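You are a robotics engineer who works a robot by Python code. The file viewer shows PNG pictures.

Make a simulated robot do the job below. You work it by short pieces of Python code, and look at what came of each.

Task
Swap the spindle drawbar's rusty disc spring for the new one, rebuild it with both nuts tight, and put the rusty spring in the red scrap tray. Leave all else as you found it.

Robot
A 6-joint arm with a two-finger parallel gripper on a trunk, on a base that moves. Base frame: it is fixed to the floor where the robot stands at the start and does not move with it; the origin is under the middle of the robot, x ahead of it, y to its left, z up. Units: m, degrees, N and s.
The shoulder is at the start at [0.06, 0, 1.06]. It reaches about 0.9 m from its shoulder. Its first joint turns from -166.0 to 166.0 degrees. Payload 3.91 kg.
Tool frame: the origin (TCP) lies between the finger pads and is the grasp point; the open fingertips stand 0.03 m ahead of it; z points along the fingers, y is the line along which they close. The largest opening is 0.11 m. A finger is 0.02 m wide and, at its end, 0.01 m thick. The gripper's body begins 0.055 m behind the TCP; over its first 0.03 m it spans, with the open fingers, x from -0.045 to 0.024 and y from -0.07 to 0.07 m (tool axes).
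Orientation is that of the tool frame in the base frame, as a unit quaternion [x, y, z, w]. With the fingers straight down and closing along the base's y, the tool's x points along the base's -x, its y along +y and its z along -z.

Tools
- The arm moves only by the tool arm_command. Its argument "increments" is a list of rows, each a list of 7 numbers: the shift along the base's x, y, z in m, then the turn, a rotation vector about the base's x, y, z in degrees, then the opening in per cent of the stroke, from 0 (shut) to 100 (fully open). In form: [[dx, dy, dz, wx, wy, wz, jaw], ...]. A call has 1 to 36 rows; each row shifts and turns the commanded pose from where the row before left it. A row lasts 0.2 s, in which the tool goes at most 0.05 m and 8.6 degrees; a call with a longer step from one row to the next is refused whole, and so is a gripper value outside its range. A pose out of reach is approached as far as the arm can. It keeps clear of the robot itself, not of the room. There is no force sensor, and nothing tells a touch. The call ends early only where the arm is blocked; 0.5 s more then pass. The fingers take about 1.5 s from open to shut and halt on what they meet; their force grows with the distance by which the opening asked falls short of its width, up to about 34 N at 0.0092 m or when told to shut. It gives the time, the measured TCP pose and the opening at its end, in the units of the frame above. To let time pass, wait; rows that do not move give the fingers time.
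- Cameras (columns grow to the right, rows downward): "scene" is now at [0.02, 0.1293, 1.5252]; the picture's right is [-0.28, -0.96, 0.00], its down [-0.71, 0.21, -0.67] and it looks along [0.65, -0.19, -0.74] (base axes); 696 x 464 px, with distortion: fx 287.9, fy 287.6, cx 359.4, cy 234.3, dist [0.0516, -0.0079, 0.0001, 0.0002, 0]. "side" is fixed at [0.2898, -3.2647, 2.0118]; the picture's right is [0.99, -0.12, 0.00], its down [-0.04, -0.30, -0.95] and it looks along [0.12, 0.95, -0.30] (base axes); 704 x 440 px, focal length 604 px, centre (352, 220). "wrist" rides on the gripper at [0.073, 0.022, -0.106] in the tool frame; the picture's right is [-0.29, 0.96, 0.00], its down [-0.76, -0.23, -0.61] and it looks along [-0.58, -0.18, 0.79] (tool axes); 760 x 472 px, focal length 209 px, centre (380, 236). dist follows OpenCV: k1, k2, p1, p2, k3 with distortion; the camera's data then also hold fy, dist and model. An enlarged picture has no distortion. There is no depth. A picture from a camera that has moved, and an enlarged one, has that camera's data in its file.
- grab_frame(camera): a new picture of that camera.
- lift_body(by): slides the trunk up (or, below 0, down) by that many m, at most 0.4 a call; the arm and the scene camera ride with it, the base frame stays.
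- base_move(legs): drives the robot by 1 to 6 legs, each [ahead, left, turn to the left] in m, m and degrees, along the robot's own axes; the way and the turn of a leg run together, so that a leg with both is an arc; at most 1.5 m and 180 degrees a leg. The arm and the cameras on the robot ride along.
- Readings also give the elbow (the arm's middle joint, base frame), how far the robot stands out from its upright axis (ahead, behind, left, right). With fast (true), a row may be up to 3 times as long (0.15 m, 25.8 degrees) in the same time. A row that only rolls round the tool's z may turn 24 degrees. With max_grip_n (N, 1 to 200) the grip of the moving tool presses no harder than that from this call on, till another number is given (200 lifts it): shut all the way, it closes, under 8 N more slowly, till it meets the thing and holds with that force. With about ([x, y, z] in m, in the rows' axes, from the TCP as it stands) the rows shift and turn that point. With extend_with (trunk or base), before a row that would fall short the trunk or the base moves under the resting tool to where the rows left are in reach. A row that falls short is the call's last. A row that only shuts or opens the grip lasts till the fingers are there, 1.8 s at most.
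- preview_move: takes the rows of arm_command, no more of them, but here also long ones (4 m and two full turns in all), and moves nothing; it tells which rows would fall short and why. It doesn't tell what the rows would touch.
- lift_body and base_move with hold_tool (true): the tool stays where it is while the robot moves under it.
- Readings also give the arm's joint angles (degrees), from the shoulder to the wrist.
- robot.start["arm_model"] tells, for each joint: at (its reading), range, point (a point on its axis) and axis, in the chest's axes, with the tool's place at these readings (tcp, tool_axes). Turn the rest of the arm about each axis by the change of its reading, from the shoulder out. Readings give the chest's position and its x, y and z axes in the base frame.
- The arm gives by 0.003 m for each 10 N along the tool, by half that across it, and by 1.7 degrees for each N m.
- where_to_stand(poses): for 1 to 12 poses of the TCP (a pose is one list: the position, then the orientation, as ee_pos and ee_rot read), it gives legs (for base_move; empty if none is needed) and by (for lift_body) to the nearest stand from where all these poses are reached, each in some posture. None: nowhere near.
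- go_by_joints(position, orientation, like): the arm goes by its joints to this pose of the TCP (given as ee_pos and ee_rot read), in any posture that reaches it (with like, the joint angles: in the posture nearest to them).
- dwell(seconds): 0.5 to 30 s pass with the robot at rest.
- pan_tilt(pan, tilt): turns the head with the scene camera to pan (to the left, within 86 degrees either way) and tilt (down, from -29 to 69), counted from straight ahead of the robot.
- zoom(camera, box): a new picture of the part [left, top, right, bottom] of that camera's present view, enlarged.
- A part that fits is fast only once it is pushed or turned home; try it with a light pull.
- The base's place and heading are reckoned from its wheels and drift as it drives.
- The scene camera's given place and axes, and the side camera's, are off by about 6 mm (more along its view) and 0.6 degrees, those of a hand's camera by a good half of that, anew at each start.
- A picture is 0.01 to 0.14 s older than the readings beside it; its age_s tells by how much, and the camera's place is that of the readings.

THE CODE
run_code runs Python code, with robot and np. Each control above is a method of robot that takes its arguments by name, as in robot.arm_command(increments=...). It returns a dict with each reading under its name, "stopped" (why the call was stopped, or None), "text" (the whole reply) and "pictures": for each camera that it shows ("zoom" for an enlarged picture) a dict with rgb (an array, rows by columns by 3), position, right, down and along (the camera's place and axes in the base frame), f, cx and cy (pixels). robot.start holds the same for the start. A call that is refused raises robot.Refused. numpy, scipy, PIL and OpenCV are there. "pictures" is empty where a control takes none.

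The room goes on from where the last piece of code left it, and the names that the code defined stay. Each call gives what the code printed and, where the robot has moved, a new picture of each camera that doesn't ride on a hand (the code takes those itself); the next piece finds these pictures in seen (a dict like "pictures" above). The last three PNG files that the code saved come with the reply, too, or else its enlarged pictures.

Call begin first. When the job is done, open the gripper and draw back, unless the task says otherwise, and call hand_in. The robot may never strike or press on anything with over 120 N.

Request:
begin()

```text
The code runs in /workdir/runs/start0.
t: 0.0
ee_pos: [0.3332, -0.2173, 1.1808]
ee_rot: [0.001, 1.0, 0.0, 0.0]
width: 0.1098
joint angles: [38.6, 6.8, 0.0, 84.5, 0.0, 88.6, -38.6]
elbow: [0.0704, -0.0076, 1.4265]
trunk travel left (down, up): [-0.5, 0.09]
robot x, y, heading: [-0.001, 0.0001, 0.1]
stands out: [0.387, 0.296, 0.296, 0.296]
chest position: [-0.0005, 0.0002, 1.0599]
chest axes: [[1.0, 0.0, -0.0002], [0.0, 1.0, -0.0001], [0.0002, 0.0001, 1.0]]
head pan, tilt: [-16.5, 47.6]
at 0 s; pictures: scene, side
```

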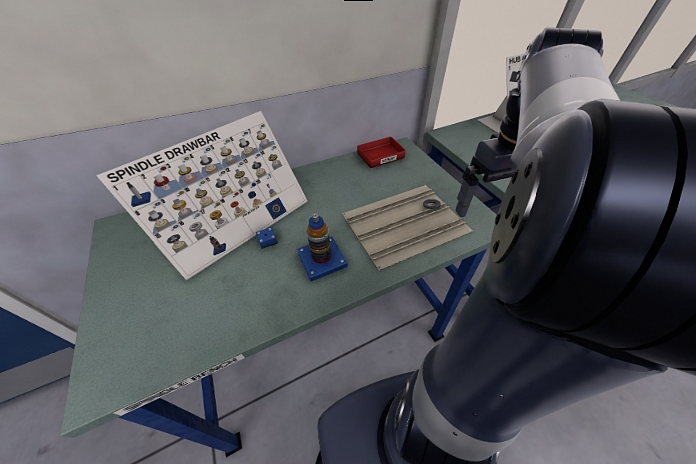

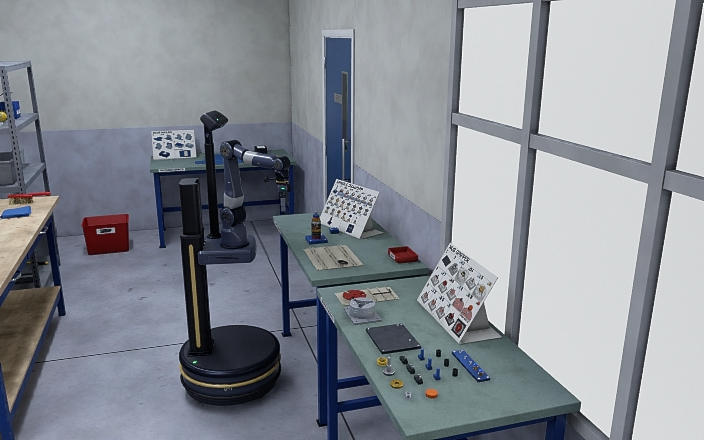

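```python
print(robot.start.keys())
print(robot.start['arm_model'])
from PIL import Image
def save(p,name): Image.fromarray(p['rgb'] if isinstance(p,dict) else p).save(name)
r=robot.zoom(camera='scene',box=[90,100,320,290]); save(r['pictures']['zoom'],'a.png'); print({k:v for k,v in r['pictures']['zoom'].items() if k!='rgb'}, r['pictures']['zoom']['rgb'].shape)
r=robot.zoom(camera='scene',box=[260,200,380,290]); save(r['pictures']['zoom'],'b.png')
r=robot.zoom(camera='scene',box=[330,130,490,280]); save(r['pictures']['zoom'],'c.png')
```

```text
dict_keys(['stopped', 'text', 't', 'ee_pos', 'ee_rot', 'width', 'joint angles', 'elbow', 'trunk travel left (down, up)', 'robot x, y, heading', 'stands out', 'chest position', 'chest axes', 'head pan, tilt', 'pictures', 'arm_model'])
{'at': [38.65, 6.84, 0.0, 84.54, 0.0, 88.63, -38.65], 'range': [[-164.0, 164.0], [-84.0, 118.0], [0.0, 0.0], [2.0, 152.0], [-164.0, 164.0], [-115.0, 115.0], [-172.0, 172.0]], 'point': [[0.0599, -0.0001, -0.1655], [0.0598, -0.0001, 0.0002], [0.07, -0.0082, 0.1086], [0.0704, -0.0086, 0.3652], [0.1538, -0.0753, 0.3326], [0.3321, -0.2179, 0.3271], [0.3322, -0.2179, 0.2571]], 'axis': [[0.0002, 0.0001, -1.0], [0.6245, 0.781, 0.0002], [0.0, 0.0, 0.0], [0.6245, 0.781, 0.0002], [0.7808, -0.6243, -0.024], [0.6245, 0.781, 0.0001], [0.0001, 0.0001, -1.0]], 'slides': [False, False, False, False, False, False, False], 'tcp': [0.3322, -0.2179, 0.1221], 'tool_axes': [[-1.0, 0.0, -0.0001], [0.0, 1.0, 0.0001], [0.0001, 0.0001, -1.0]]}
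{'position': array([0.02  , 0.1293, 1.5252]), 'right': array([-2.843e-01, -9.587e-01,  1.000e-04]), 'down': array([-0.7082,  0.2099, -0.6741]), 'along': array([ 0.6463, -0.1918, -0.7386]), 'f': 701.8, 'cx': 712.0, 'cy': 324.0, 'age_s': 0.021} (460, 696, 3)
at 0 s; pictures: a.png, b.png, c.png
```

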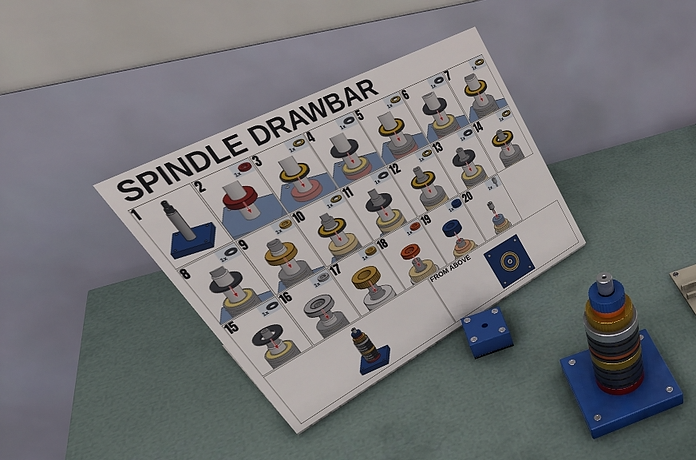

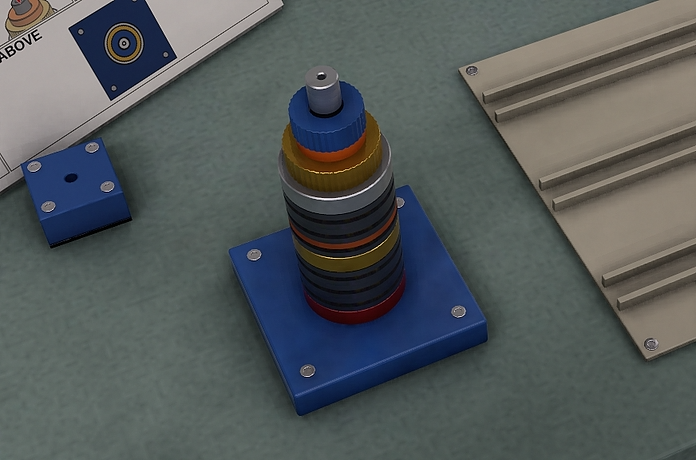

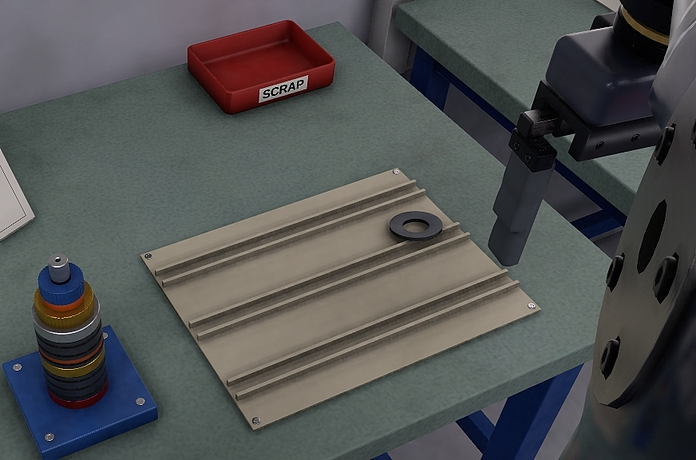

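```python
r=robot.zoom(camera='scene',box=[110,150,215,230]); save(r['pictures']['zoom'],'a.png')
r=robot.zoom(camera='scene',box=[190,115,300,200]); save(r['pictures']['zoom'],'b.png')
r=robot.zoom(camera='scene',box=[150,185,300,275]); save(r['pictures']['zoom'],'c.png')
```

```text
at 0 s; pictures: a.png, b.png, c.png
```

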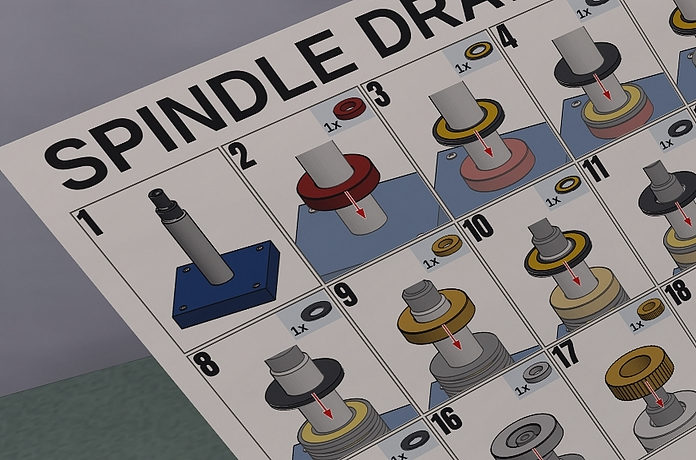

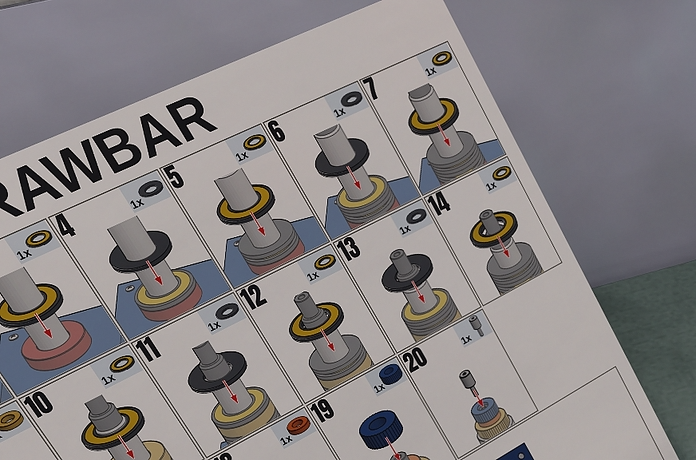

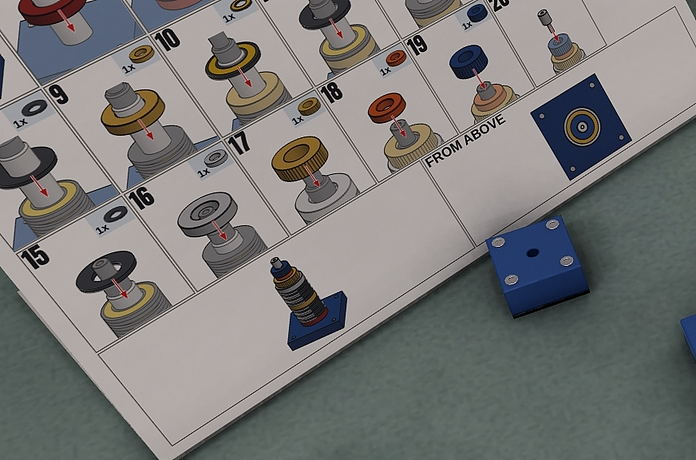

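```python
r=robot.zoom(camera='scene',box=[290,205,350,275]); save(r['pictures']['zoom'],'a.png');print({k:v for k,v in r['pictures']['zoom'].items() if k!='rgb'})
r=robot.zoom(camera='side',box=[295,205,365,275]); save(r['pictures']['zoom'],'b.png');print({k:v for k,v in r['pictures']['zoom'].items() if k!='rgb'})
r=robot.grab_frame(camera='wrist'); save(r['pictures']['wrist'],'c.png');print({k:v for k,v in r['pictures']['wrist'].items() if k!='rgb'})
print(r['text'])
```

```text
{'position': array([0.02  , 0.1293, 1.5252]), 'right': array([-2.843e-01, -9.587e-01,  1.000e-04]), 'down': array([-0.7082,  0.2099, -0.6741]), 'along': array([ 0.6463, -0.1918, -0.7386]), 'f': 1892.0, 'cx': 606.1, 'cy': 192.3, 'age_s': 0.021}
{'position': array([ 0.2898, -3.2647,  2.0118]), 'right': array([ 0.9922, -0.1244,  0.    ]), 'down': array([-0.037 , -0.2952, -0.9547]), 'along': array([ 0.1187,  0.9473, -0.2975]), 'f': 3799.4, 'cx': 490.3, 'cy': 94.3, 'age_s': 0.082}
{'position': array([ 0.261 , -0.1954,  1.2883]), 'right': array([2.896e-01, 9.572e-01, 3.000e-04]), 'down': array([ 0.76  , -0.2301,  0.6078]), 'along': array([ 0.5818, -0.1758, -0.7941]), 'f': 209.3, 'cx': 380.0, 'cy': 236.0, 'age_s': 0.018}
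taken
at 0 s; pictures: a.png, b.png, c.png
```

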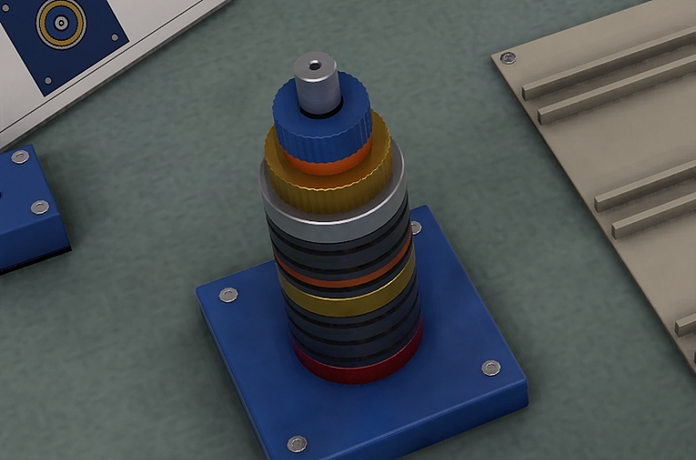

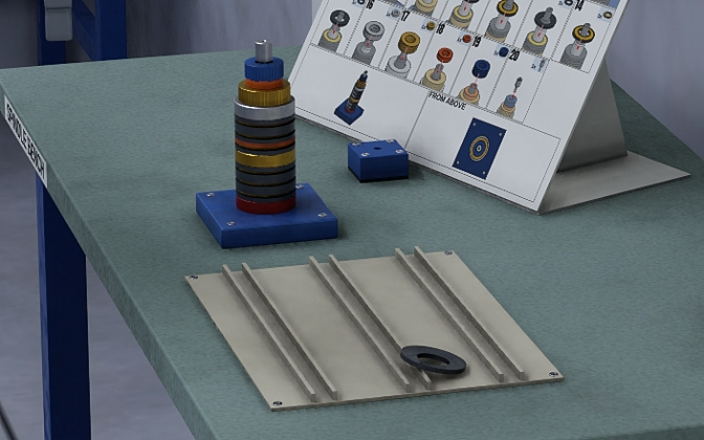

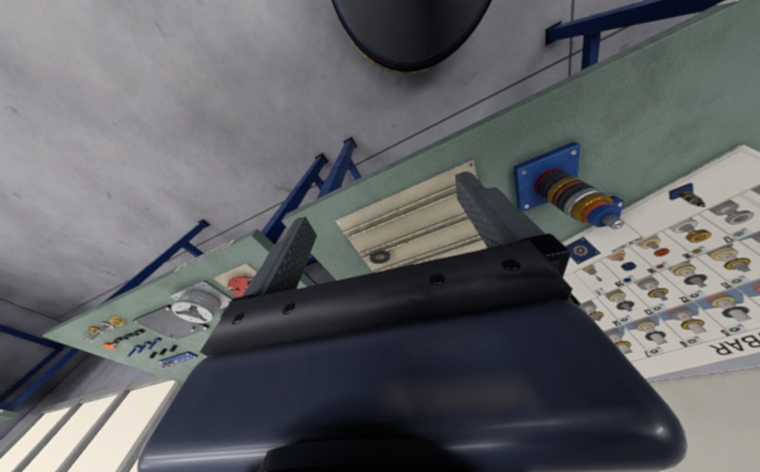

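```python
import cv2
from scipy.spatial.transform import Rotation as Rot
np.set_printoptions(precision=4,suppress=True,linewidth=150)
def ray(p,u,v):
    if 'dist' in p and p.get('dist') is not None:
        K=np.array([[p['f'],0,p['cx']],[0,p.get('fy',p['f']),p['cy']],[0,0,1]])
        x,y=cv2.undistortPoints(np.array([[[u,v]]],float),K,np.array(p['dist'],float))[0,0]
    else:
        x=(u-p['cx'])/p['f']; y=(v-p['cy'])/p['f']
    d=np.array(p['along'])+x*np.array(p['right'])+y*np.array(p['down'])
    return np.array(p['position']),d/np.linalg.norm(d)
def proj(p,X):
    d=np.array(X)-np.array(p['position'])
    z=d@np.array(p['along'])
    return np.stack([p['cx']+p['f']*(d@np.array(p['right']))/z, p['cy']+p['f']*(d@np.array(p['down']))/z],-1)
def onz(p,u,v,z):
    o,d=ray(p,u,v); return o+d*(z-o[2])/d[2]
def tri(obs):
    A=np.zeros((3,3));b=np.zeros(3);rs=[]
    for p,u,v in obs:
        o,d=ray(p,u,v);M=np.eye(3)-np.outer(d,d);A+=M;b+=M@o;rs.append((o,M))
    X=np.linalg.solve(A,b)
    return X,[round(float(np.linalg.norm(M@(X-o))),4) for o,M in rs]
def Z(cam,box,name=None):
    p=robot.zoom(camera=cam,box=[float(b) for b in box])['pictures']['zoom']
    if name: save(p,name)
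    return p
def G(cam,name=None):
    p=robot.grab_frame(camera=cam)['pictures'][cam]
    if name: save(p,name)
    return p
sA=Z('scene',[290,205,350,275]); sB=Z('side',[295,205,365,275]); sC=Z('scene',[330,130,490,280]); sD=Z('scene',[260,200,380,290])
print('pin top',tri([(sA,315,65),(sB,263,42)]))
print('rack screw near-left',tri([(sC,255,420),(sB,194,277)]))
print('rack screw near-right',tri([(sC,531,305),(sB,277,403)]))
print('rack screw far-right',tri([(sC,396,171),(sB,555,374)]))
print('rack screw far-left',tri([(sC,148,256),(sB,448,253)]))
print('new spring',tri([(sC,416,225),(sB,433,358)]))
print('pin block hole',tri([(sD,71,178),(sB,377,148)]))
print('base screw',tri([(sD,459,312),(sB,236,223)]),tri([(sD,308,371),(sB,210,195)]))
```

```text
pin top (array([0.5129, 0.0857, 1.034 ]), [0.0207, 0.0207])
rack screw near-left (array([ 0.4419, -0.0621,  0.8576]), [0.0213, 0.0213])
rack screw near-right (array([ 0.4946, -0.3764,  0.8602]), [0.0223, 0.0223])
rack screw far-right (array([ 0.7273, -0.3349,  0.8622]), [0.0231, 0.0231])
rack screw far-left (array([ 0.6729, -0.0219,  0.8604]), [0.0227, 0.0227])
new spring (array([ 0.6281, -0.3107,  0.8702]), [0.0223, 0.0223])
pin block hole (array([0.631 , 0.2269, 0.8815]), [0.0217, 0.0217])
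base screw (array([0.483 , 0.0348, 0.8729]), [0.0191, 0.0191]) (array([0.4653, 0.1201, 0.8733]), [0.021, 0.021])
at 0 s; pictures: 012_zoom.png, 013_zoom.png, 014_zoom.png
```

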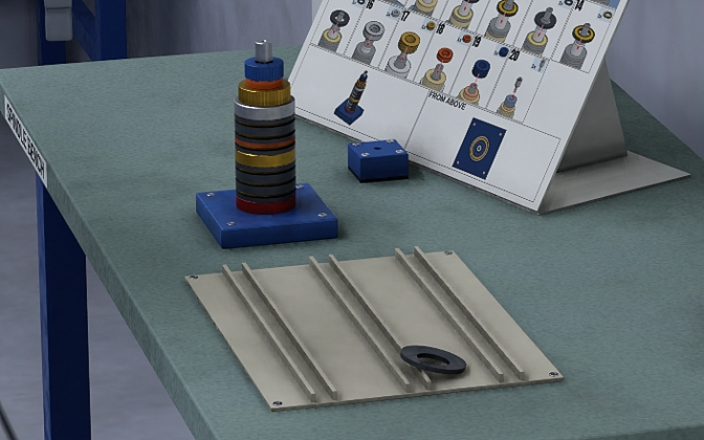

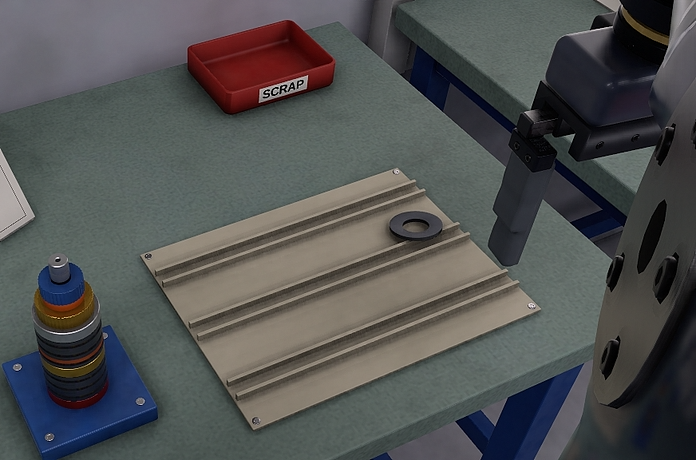

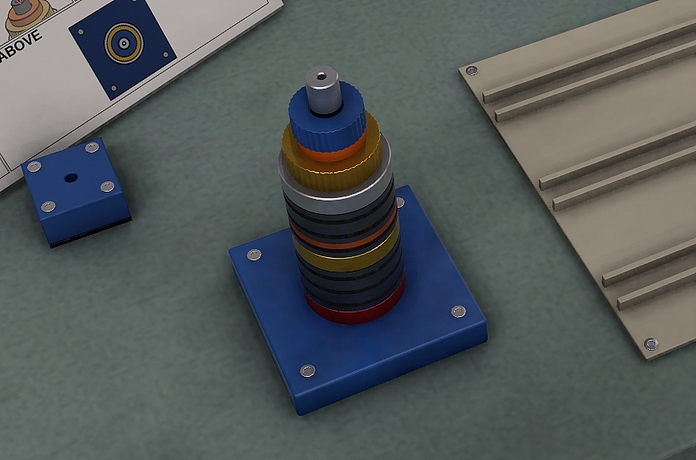

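```python
class S: pass
st=S(); st.p=np.array(robot.start['ee_pos'],float); st.R=Rot.from_quat([0,1,0,0]); st.jaw=100.; st.log=[]; st.last=robot.start
R0=Rot.from_quat([0,1,0,0])
def RZ(yaw): return Rot.from_euler('z',yaw,degrees=True)*R0
def rep(r):
    e=np.array(r['ee_pos'])-st.p; a=(Rot.from_quat(r['ee_rot'])*st.R.inv()).as_rotvec(degrees=True)
    print('t %.1f pos'%r['t'],np.array(r['ee_pos']),'err mm',np.round(e*1000,1),'ang',np.round(a,2),'w %.4f'%r['width'],'j',r['joint angles'],'STOP:'+str(r['stopped']) if r['stopped'] else '')
def send(rows,quiet=False,**kw):
    r=None
    for i in range(0,len(rows),36):
        ch=[[float(x) for x in row] for row in rows[i:i+36]]
        r=robot.arm_command(increments=ch,**kw)
        for row in ch:
            st.p=st.p+np.array(row[:3]); st.R=Rot.from_rotvec(row[3:6],degrees=True)*st.R; st.jaw=row[6]
        st.last=r
        st.log.append((st.p.copy(),st.R.as_quat(),r['ee_pos'],r['ee_rot'],r['width']))
        if r['stopped']:
            rep(r); print(r['text']); raise RuntimeError('stopped')
    if not quiet: rep(r)
    return r
def rows_to(p=None,R=None,jaw=None,v=0.03,w=8.0):
    p=st.p if p is None else np.array(p,float); R=st.R if R is None else R; jaw=st.jaw if jaw is None else jaw
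    d=p-st.p; rv=(R*st.R.inv()).as_rotvec(degrees=True)
    n=max(1,int(np.ceil(np.linalg.norm(d)/v-1e-9)),int(np.ceil(np.linalg.norm(rv)/w-1e-9)))
    return [list(d/n)+list(rv/n)+[jaw] for _ in range(n)]
def go(p=None,R=None,jaw=None,v=0.03,w=8.0,quiet=False,**kw):
    return send(rows_to(p,R,jaw,v,w),quiet=quiet,**kw)
def W(name=None,box=None):
    p=G('wrist',name) if box is None else Z('wrist',box,name)
    p['cmd_p']=st.p.copy(); p['cmd_R']=st.R; p['ee_pos']=np.array(st.last['ee_pos']); p['ee_rot']=np.array(st.last['ee_rot'])
    return p
r=go([0.40,-0.05,1.17]); print(r['text'])
r=go([0.44,0.08,1.12]); 
w1=W('a.png')
print({k:v for k,v in w1.items() if k!='rgb'})
```

```text
t 2.0 pos [ 0.3985 -0.051   1.171 ] err mm [-1.5 -1.   1. ] ang [-0.11  0.   -0.11] w 0.1098 j [8.7, 6.0, 0.0, 87.1, -0.1, 86.9, -8.6] 
t: 2.0
ee_pos: [0.3985, -0.051, 1.171]
ee_rot: [0.001, 1.0, -0.001, 0.0]
width: 0.1098
joint angles: [8.7, 6.0, 0.0, 87.1, -0.1, 86.9, -8.6]
elbow: [0.0698, -0.002, 1.4222]
joints allow a turn about the tool's z of: [180.0, -160.0]
trunk travel left (down, up): [-0.5, 0.09]
robot x, y, heading: [-0.001, 0.0001, 0.1]
stands out: [0.444, 0.296, 0.296, 0.296]
chest position: [-0.0004, 0.0005, 1.0599]
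chest axes: [[1.0, 0.0, -0.0003], [0.0, 1.0, -0.0003], [0.0003, 0.0003, 1.0]]
head pan, tilt: [-16.5, 47.6]
t 3.5 pos [0.4405 0.0801 1.1219] err mm [0.5 0.1 1.9] ang [-0.23  0.    0.  ] w 0.1098 j [-11.9, 14.8, 0.0, 86.0, -0.1, 79.2, 11.9] 
{'position': array([0.3682, 0.1027, 1.2275]), 'right': array([ 0.2903,  0.9569, -0.0029]), 'down': array([ 0.7606, -0.2289,  0.6075]), 'along': array([ 0.5806, -0.1786, -0.7944]), 'f': 209.3, 'cx': 380.0, 'cy': 236.0, 'age_s': 0.022, 'cmd_p': array([0.44, 0.08, 1.12]), 'cmd_R': Rotation.from_matrix(array([[-1.,  0.,  0.],
                            [ 0.,  1.,  0.],
                            [ 0.,  0., -1.]])), 'ee_pos': array([0.4405, 0.0801, 1.1219]), 'ee_rot': array([ 0.   ,  1.   , -0.002,  0.   ])}
at 3 s; pictures: scene, side, a.png
```

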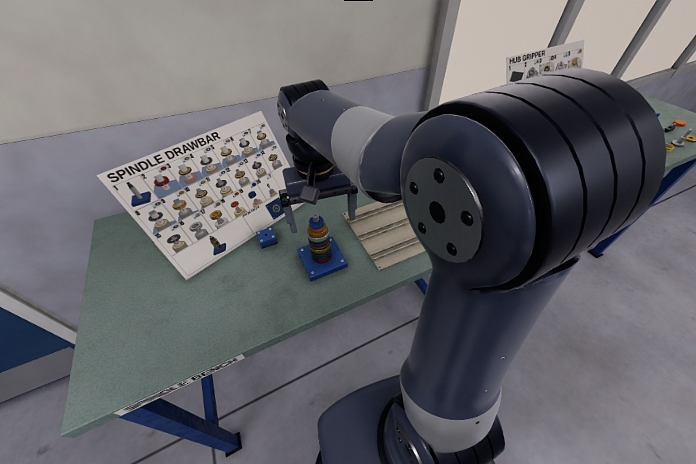

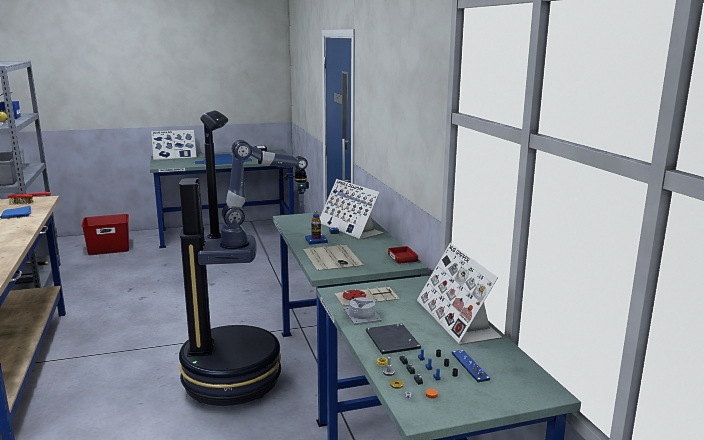

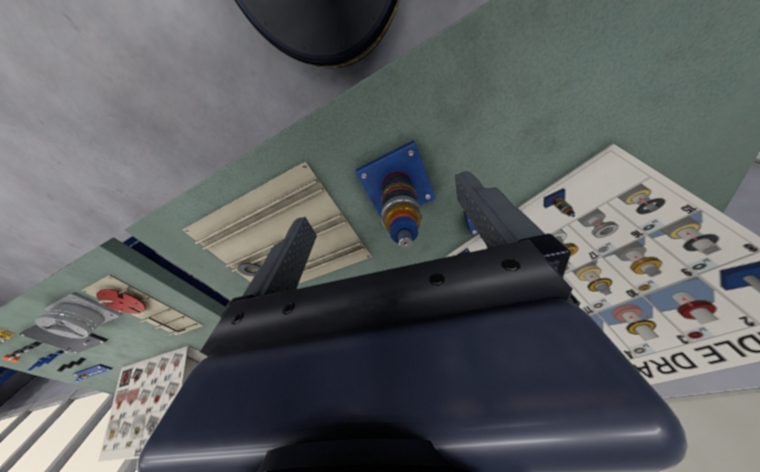

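```python
CAM_T=np.array([0.073,0.022,-0.106])
def camT(p):
    R=Rot.from_quat(p['ee_rot'])
    return R.inv().apply(np.array(p['position'])-p['ee_pos']), R.inv().apply(np.array([p['right'],p['down'],p['along']]))
print(camT(w1))
def look(X,k=4,name=None):
    p=G('wrist'); u,v=proj(p,X); hw,hh=380/k,236/k
    u=min(max(u,hw),760-hw); v=min(max(v,hh),472-hh)
    return W(name,[u-hw,v-hh,u+hw,v+hh])
V=[]
SP=np.array([0.50,0.08,0.93])
V.append(look(SP,3.5,'a.png'))
go([0.50,0.08,1.10]); V.append(look(SP,3.5,'b.png'))
go([0.50,0.08,1.10],RZ(-70)); V.append(look(SP,3.5,'c.png'))
for p in V: print(camT(p), p['f'],p['cx'],p['cy'])
```

```text
(array([ 0.0723,  0.0222, -0.1057]), array([[-0.2903,  0.9569, -0.0009],
       [-0.7606, -0.2313, -0.6066],
       [-0.5806, -0.1754,  0.7951]]))
t 5.1 pos [0.4991 0.0796 1.1002] err mm [-0.9 -0.4  0.2] ang [0.   0.   0.11] w 0.1098 j [-10.2, 24.3, 0.0, 77.4, 0.0, 78.2, 10.2] 
t 7.3 pos [0.4978 0.0804 1.1021] err mm [-2.2  0.4  2.1] ang [ 0.09 -0.07 -0.3 ] w 0.1098 j [-10.2, 24.1, 0.0, 77.5, 0.1, 78.2, 80.4] 
(array([ 0.0723,  0.0222, -0.1057]), array([[-0.2903,  0.9569, -0.0009],
       [-0.7606, -0.2313, -0.6066],
       [-0.5806, -0.1754,  0.7951]])) 732.3 339.8 410.1
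(array([ 0.0715,  0.0228, -0.1066]), array([[-0.2908,  0.9568, -0.0014],
       [-0.7597, -0.2317, -0.6075],
       [-0.5816, -0.1756,  0.7943]])) 732.7 382.3 533.6
(array([ 0.071 ,  0.0227, -0.1062]), array([[-0.2892,  0.9573,  0.0007],
       [-0.76  , -0.229 , -0.6083],
       [-0.5821, -0.1764,  0.7937]])) 732.3 377.4 536.7
at 7 s; pictures: scene, side, a.png, b.png, c.png
```

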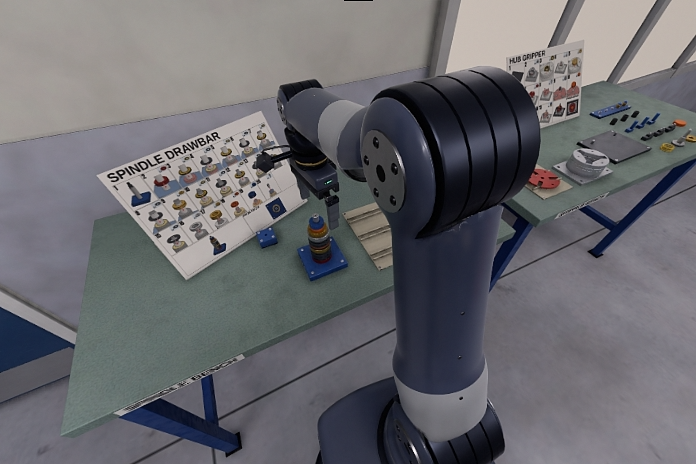

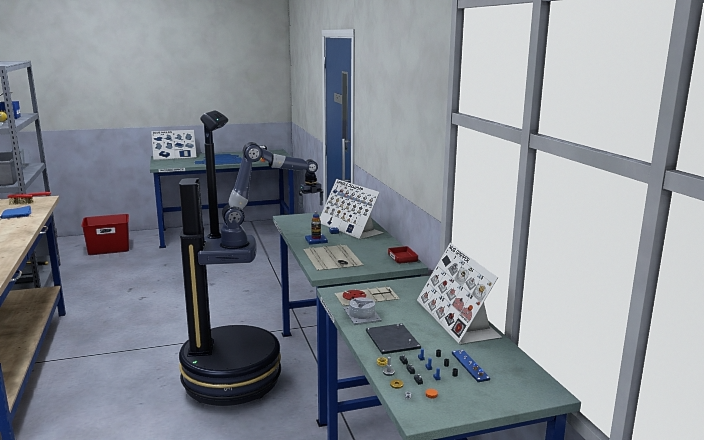

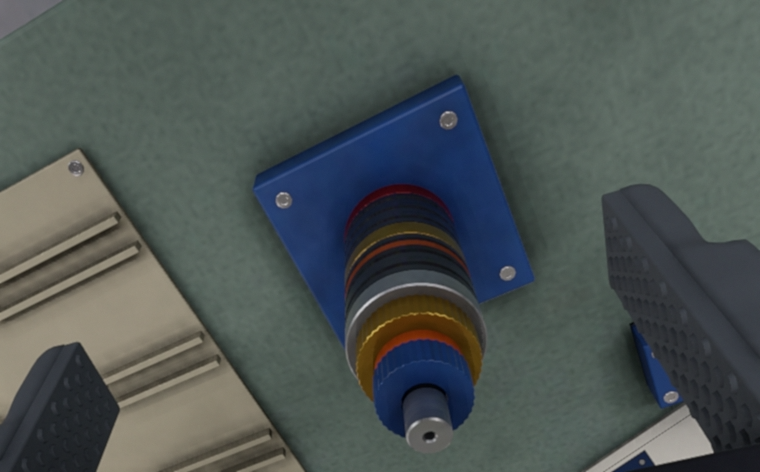

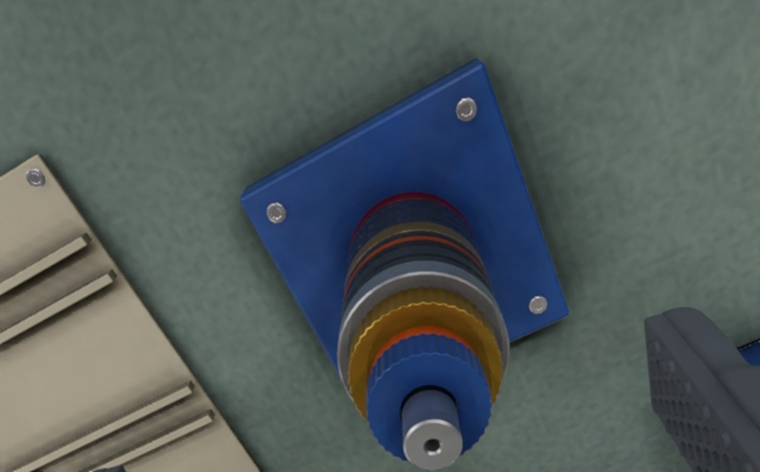

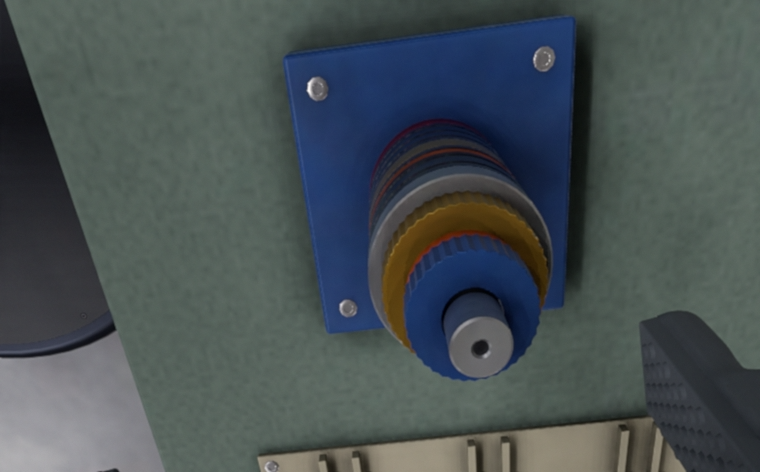

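```python
SP=np.array([0.50,0.08,0.97])
go([0.50,0.08,1.10],RZ(-140)); V.append(look(SP,3.0,'a.png'))
go([0.50,0.08,1.10],RZ(0),quiet=True);go([0.50,0.08,1.10],RZ(75)); V.append(look(SP,3.0,'b.png'))
go([0.50,0.08,1.10],RZ(150)); V.append(look(SP,3.0,'c.png'))
def camC(p):
    R=p['cmd_R']
    return R.inv().apply(np.array(p['position'])-p['cmd_p']), R.inv().apply(np.array([p['right'],p['down'],p['along']])).ravel()
for p in V: print(*camC(p))
```

```text
t 9.6 pos [0.5001 0.0803 1.1022] err mm [0.1 0.3 2.2] ang [-0.15  0.07 -0.23] w 0.1098 j [-10.3, 24.3, 0.0, 77.2, -0.1, 78.5, 150.7] 
t 16.3 pos [0.4987 0.0801 1.1007] err mm [-1.3  0.1  0.7] ang [-0.23  0.11 -0.11] w 0.1098 j [-10.3, 24.3, 0.0, 77.4, -0.1, 78.3, -64.6] 
t 18.7 pos [0.4988 0.0789 1.1024] err mm [-1.2 -1.1  2.4] ang [-0.3  0.2  0.2] w 0.1098 j [-10.2, 24.4, 0.0, 77.2, -0.1, 78.7, -140.0] 
[ 0.0718  0.0227 -0.1075] [-0.2903  0.9569  0.0029 -0.7606 -0.2289 -0.6075 -0.5806 -0.1786  0.7944]
[ 0.0724  0.0223 -0.1068] [-0.2889  0.9574 -0.0014 -0.7602 -0.2302 -0.6075 -0.5819 -0.1744  0.7943]
[ 0.0719  0.0209 -0.1084] [-0.2942  0.9557 -0.0005 -0.7595 -0.234  -0.607  -0.5802 -0.1782  0.7947]
[ 0.0732  0.0206 -0.109 ] [-0.2956  0.9553 -0.0022 -0.7575 -0.2358 -0.6088 -0.5821 -0.1783  0.7933]
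[ 0.0728  0.0233 -0.108 ] [-0.2924  0.9563  0.001  -0.7608 -0.2319 -0.6061 -0.5795 -0.1779  0.7953]
[ 0.0721  0.022  -0.109 ] [-0.2863  0.9581 -0.0048 -0.7588 -0.2298 -0.6094 -0.585  -0.1708  0.7929]
at 19 s; pictures: scene, side, a.png, b.png, c.png
```

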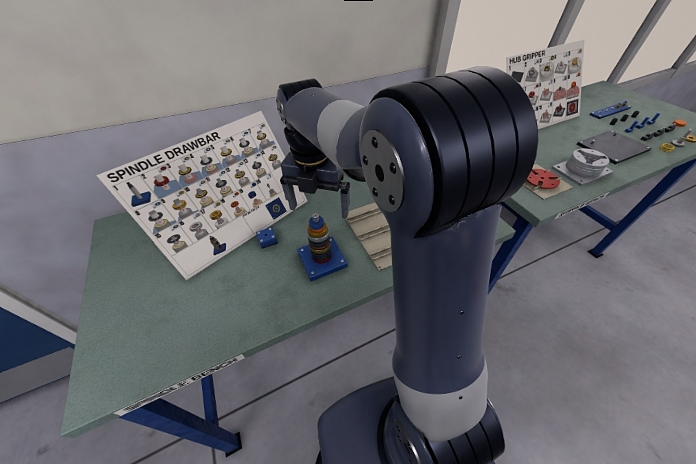

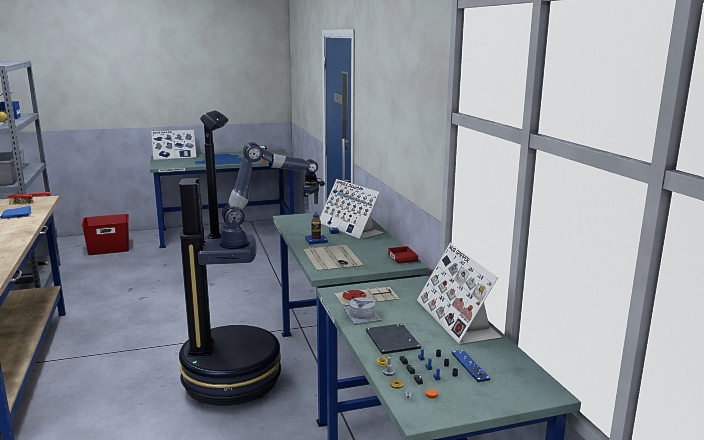

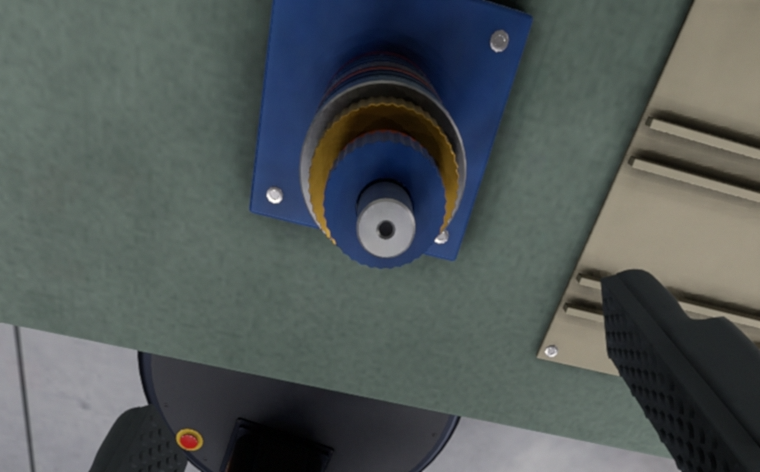

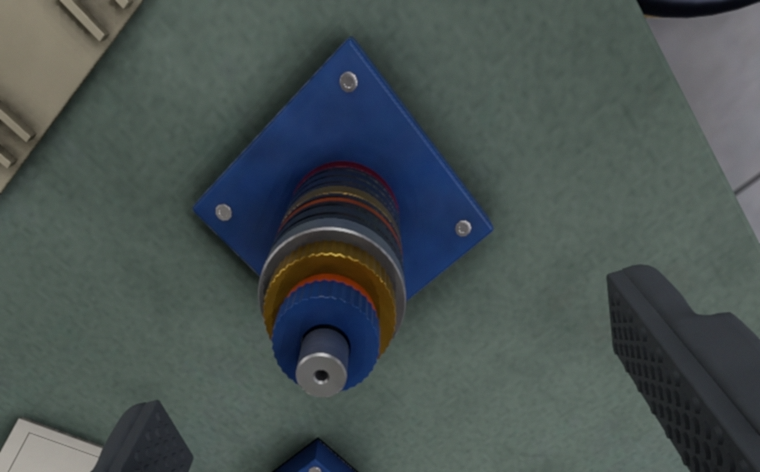

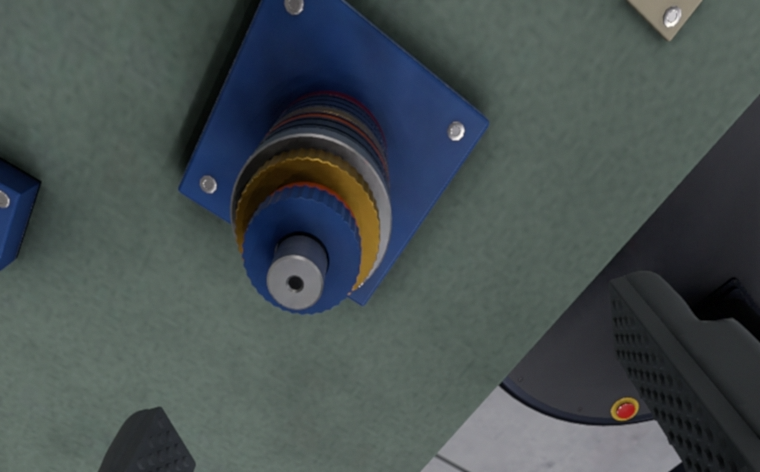

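```python
from scipy.optimize import least_squares
obs=[dict(A=(283,200),B=(448,120),C=(507,273),E=(76,168),P=(430,436)),
dict(A=(276,212),B=(466,109),C=(538,305),E=(35,177),P=(432,446)),
dict(B=(317,89),C=(544,59),A=(347,308),E=(272,466),P=(481,348)),
dict(D=(499,41),B=(274,195),A=(441,237),E=(551,351),P=(386,229)),
dict(A=(348,82),B=(463,228),D=(223,212),P=(321,376)),
dict(D=(294,5),A=(456,131),C=(208,184),E=(673,16),P=(295,283))]
M0=np.mean([camC(p)[1].reshape(3,3) for p in V],0); M0=Rot.from_matrix(M0).as_matrix()
T0=np.array([0.0724,0.0222,-0.1063])
cal=dict(T=T0.copy(),M=M0.copy())
def fix(p,T=None,M=None,dp=np.zeros(3),dr=np.zeros(3)):
    T=cal['T'] if T is None else T; M=cal['M'] if M is None else M
    R=Rot.from_rotvec(dr)*p['cmd_R']; q=dict(p)
    q['position']=p['cmd_p']+dp+R.apply(T); q['right'],q['down'],q['along']=R.apply(M); return q
names='ABCDEP'
X0=np.array([tri([(V[i],*o[n]) for i,o in enumerate(obs) if n in o])[0] for n in names]); print(X0)
def res(x):
    T=T0+x[:3]; M=Rot.from_rotvec(x[3:6]).apply(M0); X=x[6:24].reshape(6,3); out=[x[:3]/0.003,x[3:6]/0.006]
    for i,o in enumerate(obs):
        d=x[24+6*i:30+6*i]
        q=fix(V[i],T,M,d[:3],d[3:]); out+= [d[:3]/0.0002,d[3:]/0.001]
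        for n,uv in o.items(): out.append((proj(q,X[names.index(n)])-uv)/0.8)
    return np.concatenate(out)
s=least_squares(res,np.r_[np.zeros(6),X0.ravel(),np.zeros(36)],x_scale=0.001)
x=s.x; print(s.cost,x[:3],np.degrees(x[3:6])); X=x[6:24].reshape(6,3); print(X, X[:4].mean(0)); print(x[24:].reshape(6,6)*1000)
sd=np.sqrt(np.diag(np.linalg.inv(s.jac.T@s.jac))); print(sd[:24])
```

```text
[[ 0.4887  0.0389  0.8891]
 [ 0.4751  0.1214  0.8884]
 [ 0.5578  0.1348  0.8896]
 [ 0.5722  0.0535  0.889 ]
 [ 0.4495 -0.0552  0.8728]
 [ 0.5236  0.0871  1.0428]]
15.404129820602439 [0.0046 0.0014 0.0001] [-0.1936 -0.1443  0.0265]
[[ 0.4896  0.037   0.87  ]
 [ 0.4753  0.1242  0.8707]
 [ 0.5633  0.1384  0.8694]
 [ 0.5769  0.0514  0.8699]
 [ 0.4485 -0.0624  0.8525]
 [ 0.5264  0.0874  1.0315]] [0.5263 0.0877 0.87  ]
[[ 0.0598 -0.0087  0.0883 -0.4511 -0.2872  0.0758]
 [ 0.132   0.0097 -0.1006 -0.3281 -1.1205  0.6248]
 [-0.1554  0.0168  0.0664  1.0648  0.4714 -0.8472]
 [ 0.0666  0.1548 -0.0432  0.5684  0.0005 -0.1097]
 [-0.0032  0.0169 -0.0033  0.1838  0.0722  0.0872]
 [-0.0997 -0.1896 -0.0076 -1.042   0.7011  0.156 ]]
[0.0009 0.0005 0.003  0.0011 0.0024 0.0043 0.0003 0.0004 0.0043 0.0003 0.0004 0.0042 0.0007 0.0006 0.0043 0.0008 0.0005 0.0044 0.0008 0.0013 0.0044
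 0.0003 0.0002 0.0033]
at 19 s; pictures: none, as the robot has not moved
```

```python
cal['T']=T0+x[:3]; cal['M']=Rot.from_rotvec(x[3:6]).apply(M0)
go([0.46,0.08,1.11],RZ(75),quiet=True); go([0.43,0.08,1.11],RZ(0),quiet=True)
RT=lambda a,yaw=0: Rot.from_euler('z',yaw,degrees=True)*Rot.from_euler('y',-a,degrees=True)*R0
print(RT(40).apply([0,0,1]))
SP=np.array([0.526,0.0875,0.94])
go([0.45,0.08,1.06],RT(35)); V.append(look(SP,2.5,'a.png'))
go([0.45,0.08,0.97],RT(45)); V.append(look(SP,2.2,'b.png'))
pp=look([0.526,0.0875,0.985],4.5,'c.png')
```

```text
[ 0.6428  0.     -0.766 ]
t 25.0 pos [0.4486 0.0781 1.0623] err mm [-1.4 -1.9  2.3] ang [ 0.07 -0.02  0.14] w 0.1098 j [-16.0, 5.7, 0.0, 114.6, -19.8, 27.1, 30.8] 
t 26.4 pos [0.4493 0.0798 0.9702] err mm [-0.7 -0.2  0.2] ang [-0.04 -0.03  0.11] w 0.1098 j [-17.9, 19.9, 0.0, 126.6, -128.0, 16.0, 141.9]
at 26 s; pictures: scene, side, a.png, b.png, c.png
```

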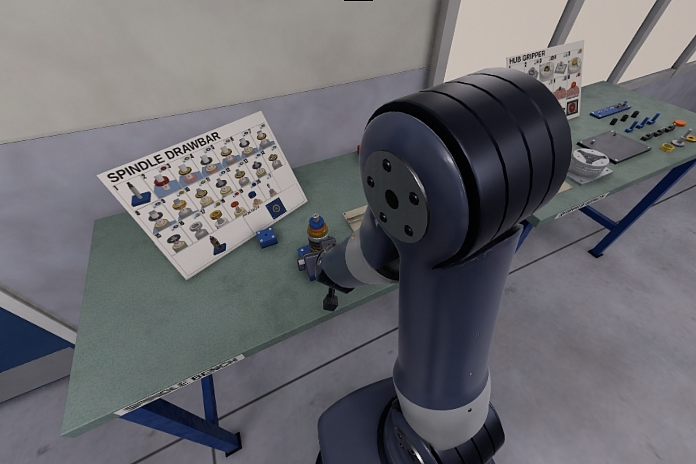

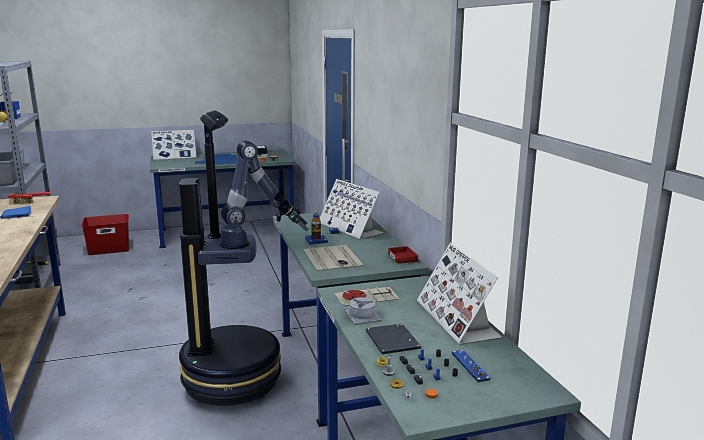

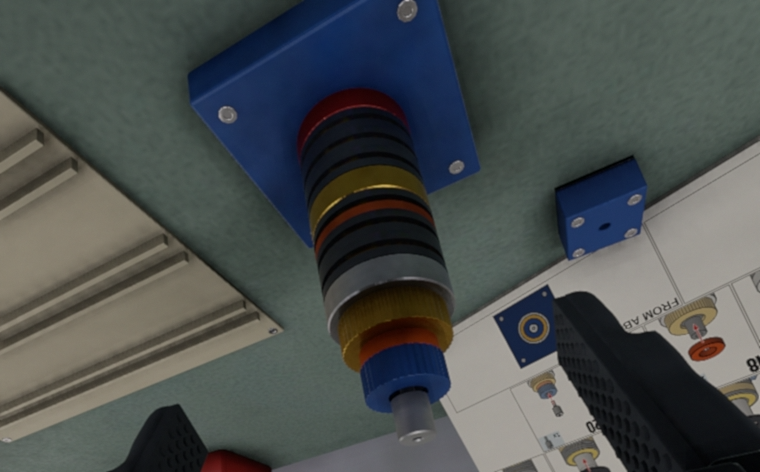

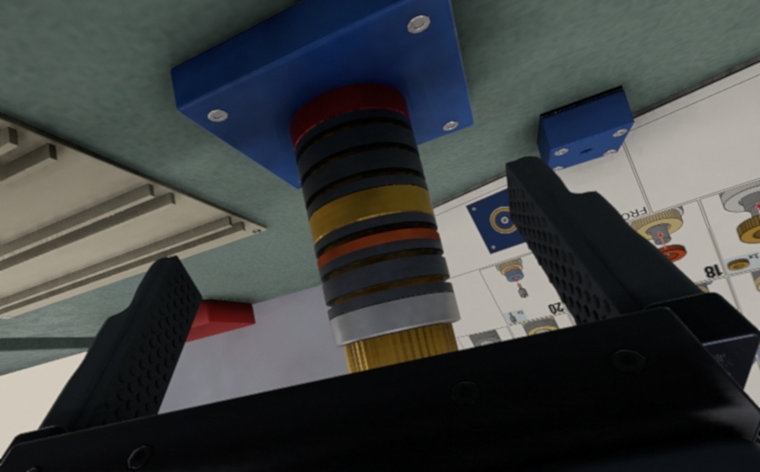

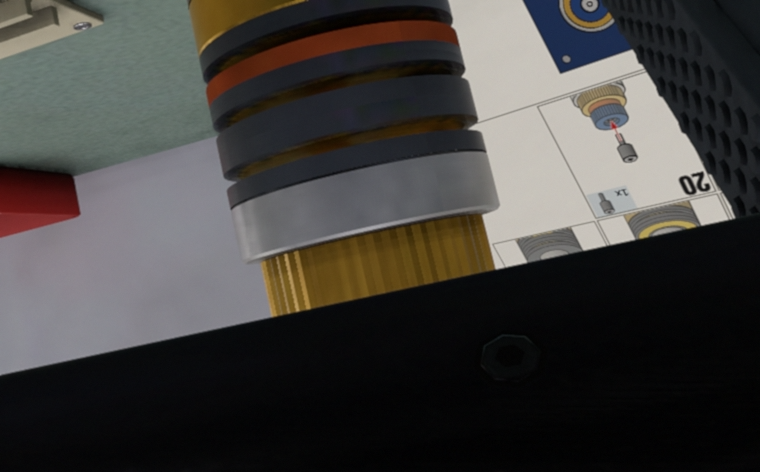

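```python
obs+= [dict(A=(227,115),B=(407,10),C=(457,167),P=(418,439),H=(604,226),F=(273,332)),dict(A=(218,116),B=(419,24),C=(451,126),H=(587,151),F=(257,231))]
names='ABCDEPHF'
def BA(V,obs,names):
    X0=np.array([tri([(fix(V[i]),*o[n]) for i,o in enumerate(obs) if n in o])[0] for n in names]); N=len(names)
    def res(x):
        T=T0+x[:3]; M=Rot.from_rotvec(x[3:6]).apply(M0); X=x[6:6+3*N].reshape(N,3); out=[x[:3]/0.003,x[3:6]/0.006]
        for i,o in enumerate(obs):
            d=x[6+3*N+6*i:12+3*N+6*i]
            q=fix(V[i],T,M,d[:3],d[3:]); out+= [d[:3]/0.0003,d[3:]/0.0012]
            for n,uv in o.items(): out.append((proj(q,X[names.index(n)])-uv)/0.8)
        return np.concatenate(out)
    s=least_squares(res,np.r_[np.zeros(6),X0.ravel(),np.zeros(6*len(obs))],x_scale=0.001)
    x=s.x; X=x[6:6+3*N].reshape(N,3); sd=np.sqrt(np.diag(np.linalg.inv(s.jac.T@s.jac)))
    print(s.cost,x[:3],np.degrees(x[3:6]),sd[:6])
    for i,n in enumerate(names): print(n,X[i],sd[6+3*i:9+3*i])
    print(x[6+3*N:].reshape(-1,6)*1000)
    cal['T']=T0+x[:3]; cal['M']=Rot.from_rotvec(x[3:6]).apply(M0)
    return dict(zip(names,X)),x[6+3*N:].reshape(-1,6)
PT,DV=BA(V,obs,names)
def virt(p,X,f=2500,size=(700,900),up=(0,0,1)):
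    # re-render picture p as an upright camera aimed at X
    o=np.array(p['position']); a=np.array(X)-o; a/=np.linalg.norm(a); r=np.cross(a,up); r/=np.linalg.norm(r); d=np.cross(a,r)
    q=dict(position=o,along=a,right=r,down=d,f=f,cx=size[0]/2,cy=size[1]/2)
    uu,vv=np.meshgrid(np.arange(size[0]),np.arange(size[1]))
    P=o+a+((uu-q['cx'])/f)[...,None]*r+((vv-q['cy'])/f)[...,None]*d
    m=proj(p,P).astype(np.float32)
    q['rgb']=cv2.remap(np.ascontiguousarray(p['rgb']),m[...,0],m[...,1],cv2.INTER_CUBIC); return q
def circ(img,p,c,r,col=(0,255,0),n=(0,0,1),k=90):
    n=np.array(n,float); e1=np.cross(n,[0,1,0.01]); e1/=np.linalg.norm(e1); e2=np.cross(n,e1)
    t=np.linspace(0,2*np.pi,k,endpoint=False); P=np.array(c)+r*(np.cos(t)[:,None]*e1+np.sin(t)[:,None]*e2)
    for u,v in proj(p,P):
        if 0<=u<img.shape[1]-1 and 0<=v<img.shape[0]-1: cv2.circle(img,(int(round(u)),int(round(v))),1,col,-1)
def gam(a,g=0.6): return (255*(a/255.)**g).astype(np.uint8)
go([0.45,0.08,1.06],RT(35),v=0.02)
pq=look([0.526,0.0875,0.985],4.0)
q=virt(fix(pq),[0.526,0.0875,0.985],f=1500,size=(700,800)); save(gam(q['rgb']),'a.png'); qa=q
q=virt(fix(pp),[0.526,0.0875,0.96],f=1800,size=(700,600)); save(gam(q['rgb']),'b.png'); qb=q
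```

```text
24.04523736304173 [ 0.0023  0.0004 -0.0006] [-0.2162 -0.1354 -0.0891] [0.0007 0.0004 0.0014 0.0009 0.0016 0.0031]
A [0.4897 0.0382 0.8803] [0.0003 0.0003 0.0007]
B [0.4758 0.1231 0.8804] [0.0003 0.0003 0.0007]
C [0.561  0.137  0.8802] [0.0004 0.0004 0.0008]
D [0.5745 0.0525 0.8802] [0.0005 0.0004 0.0014]
E [ 0.45   -0.0585  0.863 ] [0.0005 0.0008 0.0011]
P [0.5254 0.0874 1.0374] [0.0002 0.0002 0.0009]
H [0.6393 0.2267 0.8878] [0.0026 0.0013 0.0015]
F [ 0.6836 -0.0209  0.8641] [0.0036 0.0015 0.002 ]
[[ 0.5424  0.1041  0.3182 -0.2667 -1.9028  0.3198]
 [ 0.0003  0.191  -0.2018 -0.2095 -0.4335  0.7085]
 [-0.2618  0.2054  0.1353  1.7155  0.6865 -1.1733]
 [ 0.0864  0.2627 -0.0619  0.6897  0.0461 -0.2563]
 [-0.2     0.0559 -0.0252  0.0579  0.5264  0.186 ]
 [-0.228  -0.2829  0.0405 -1.0083  0.8592  0.5219]
 [-0.0588 -0.2179 -0.0105  0.3371 -0.0654  0.5536]
 [ 0.1194 -0.3182 -0.1946 -0.481   0.1793 -1.1891]]
t 28.4 pos [0.4485 0.0806 1.0616] err mm [-1.5  0.6  1.6] ang [ 0.   -0.02  0.  ] w 0.1098 j [-16.1, 5.8, 0.0, 114.3, -19.8, 27.4, 31.1]
at 28 s; pictures: scene, side, a.png, b.png
```

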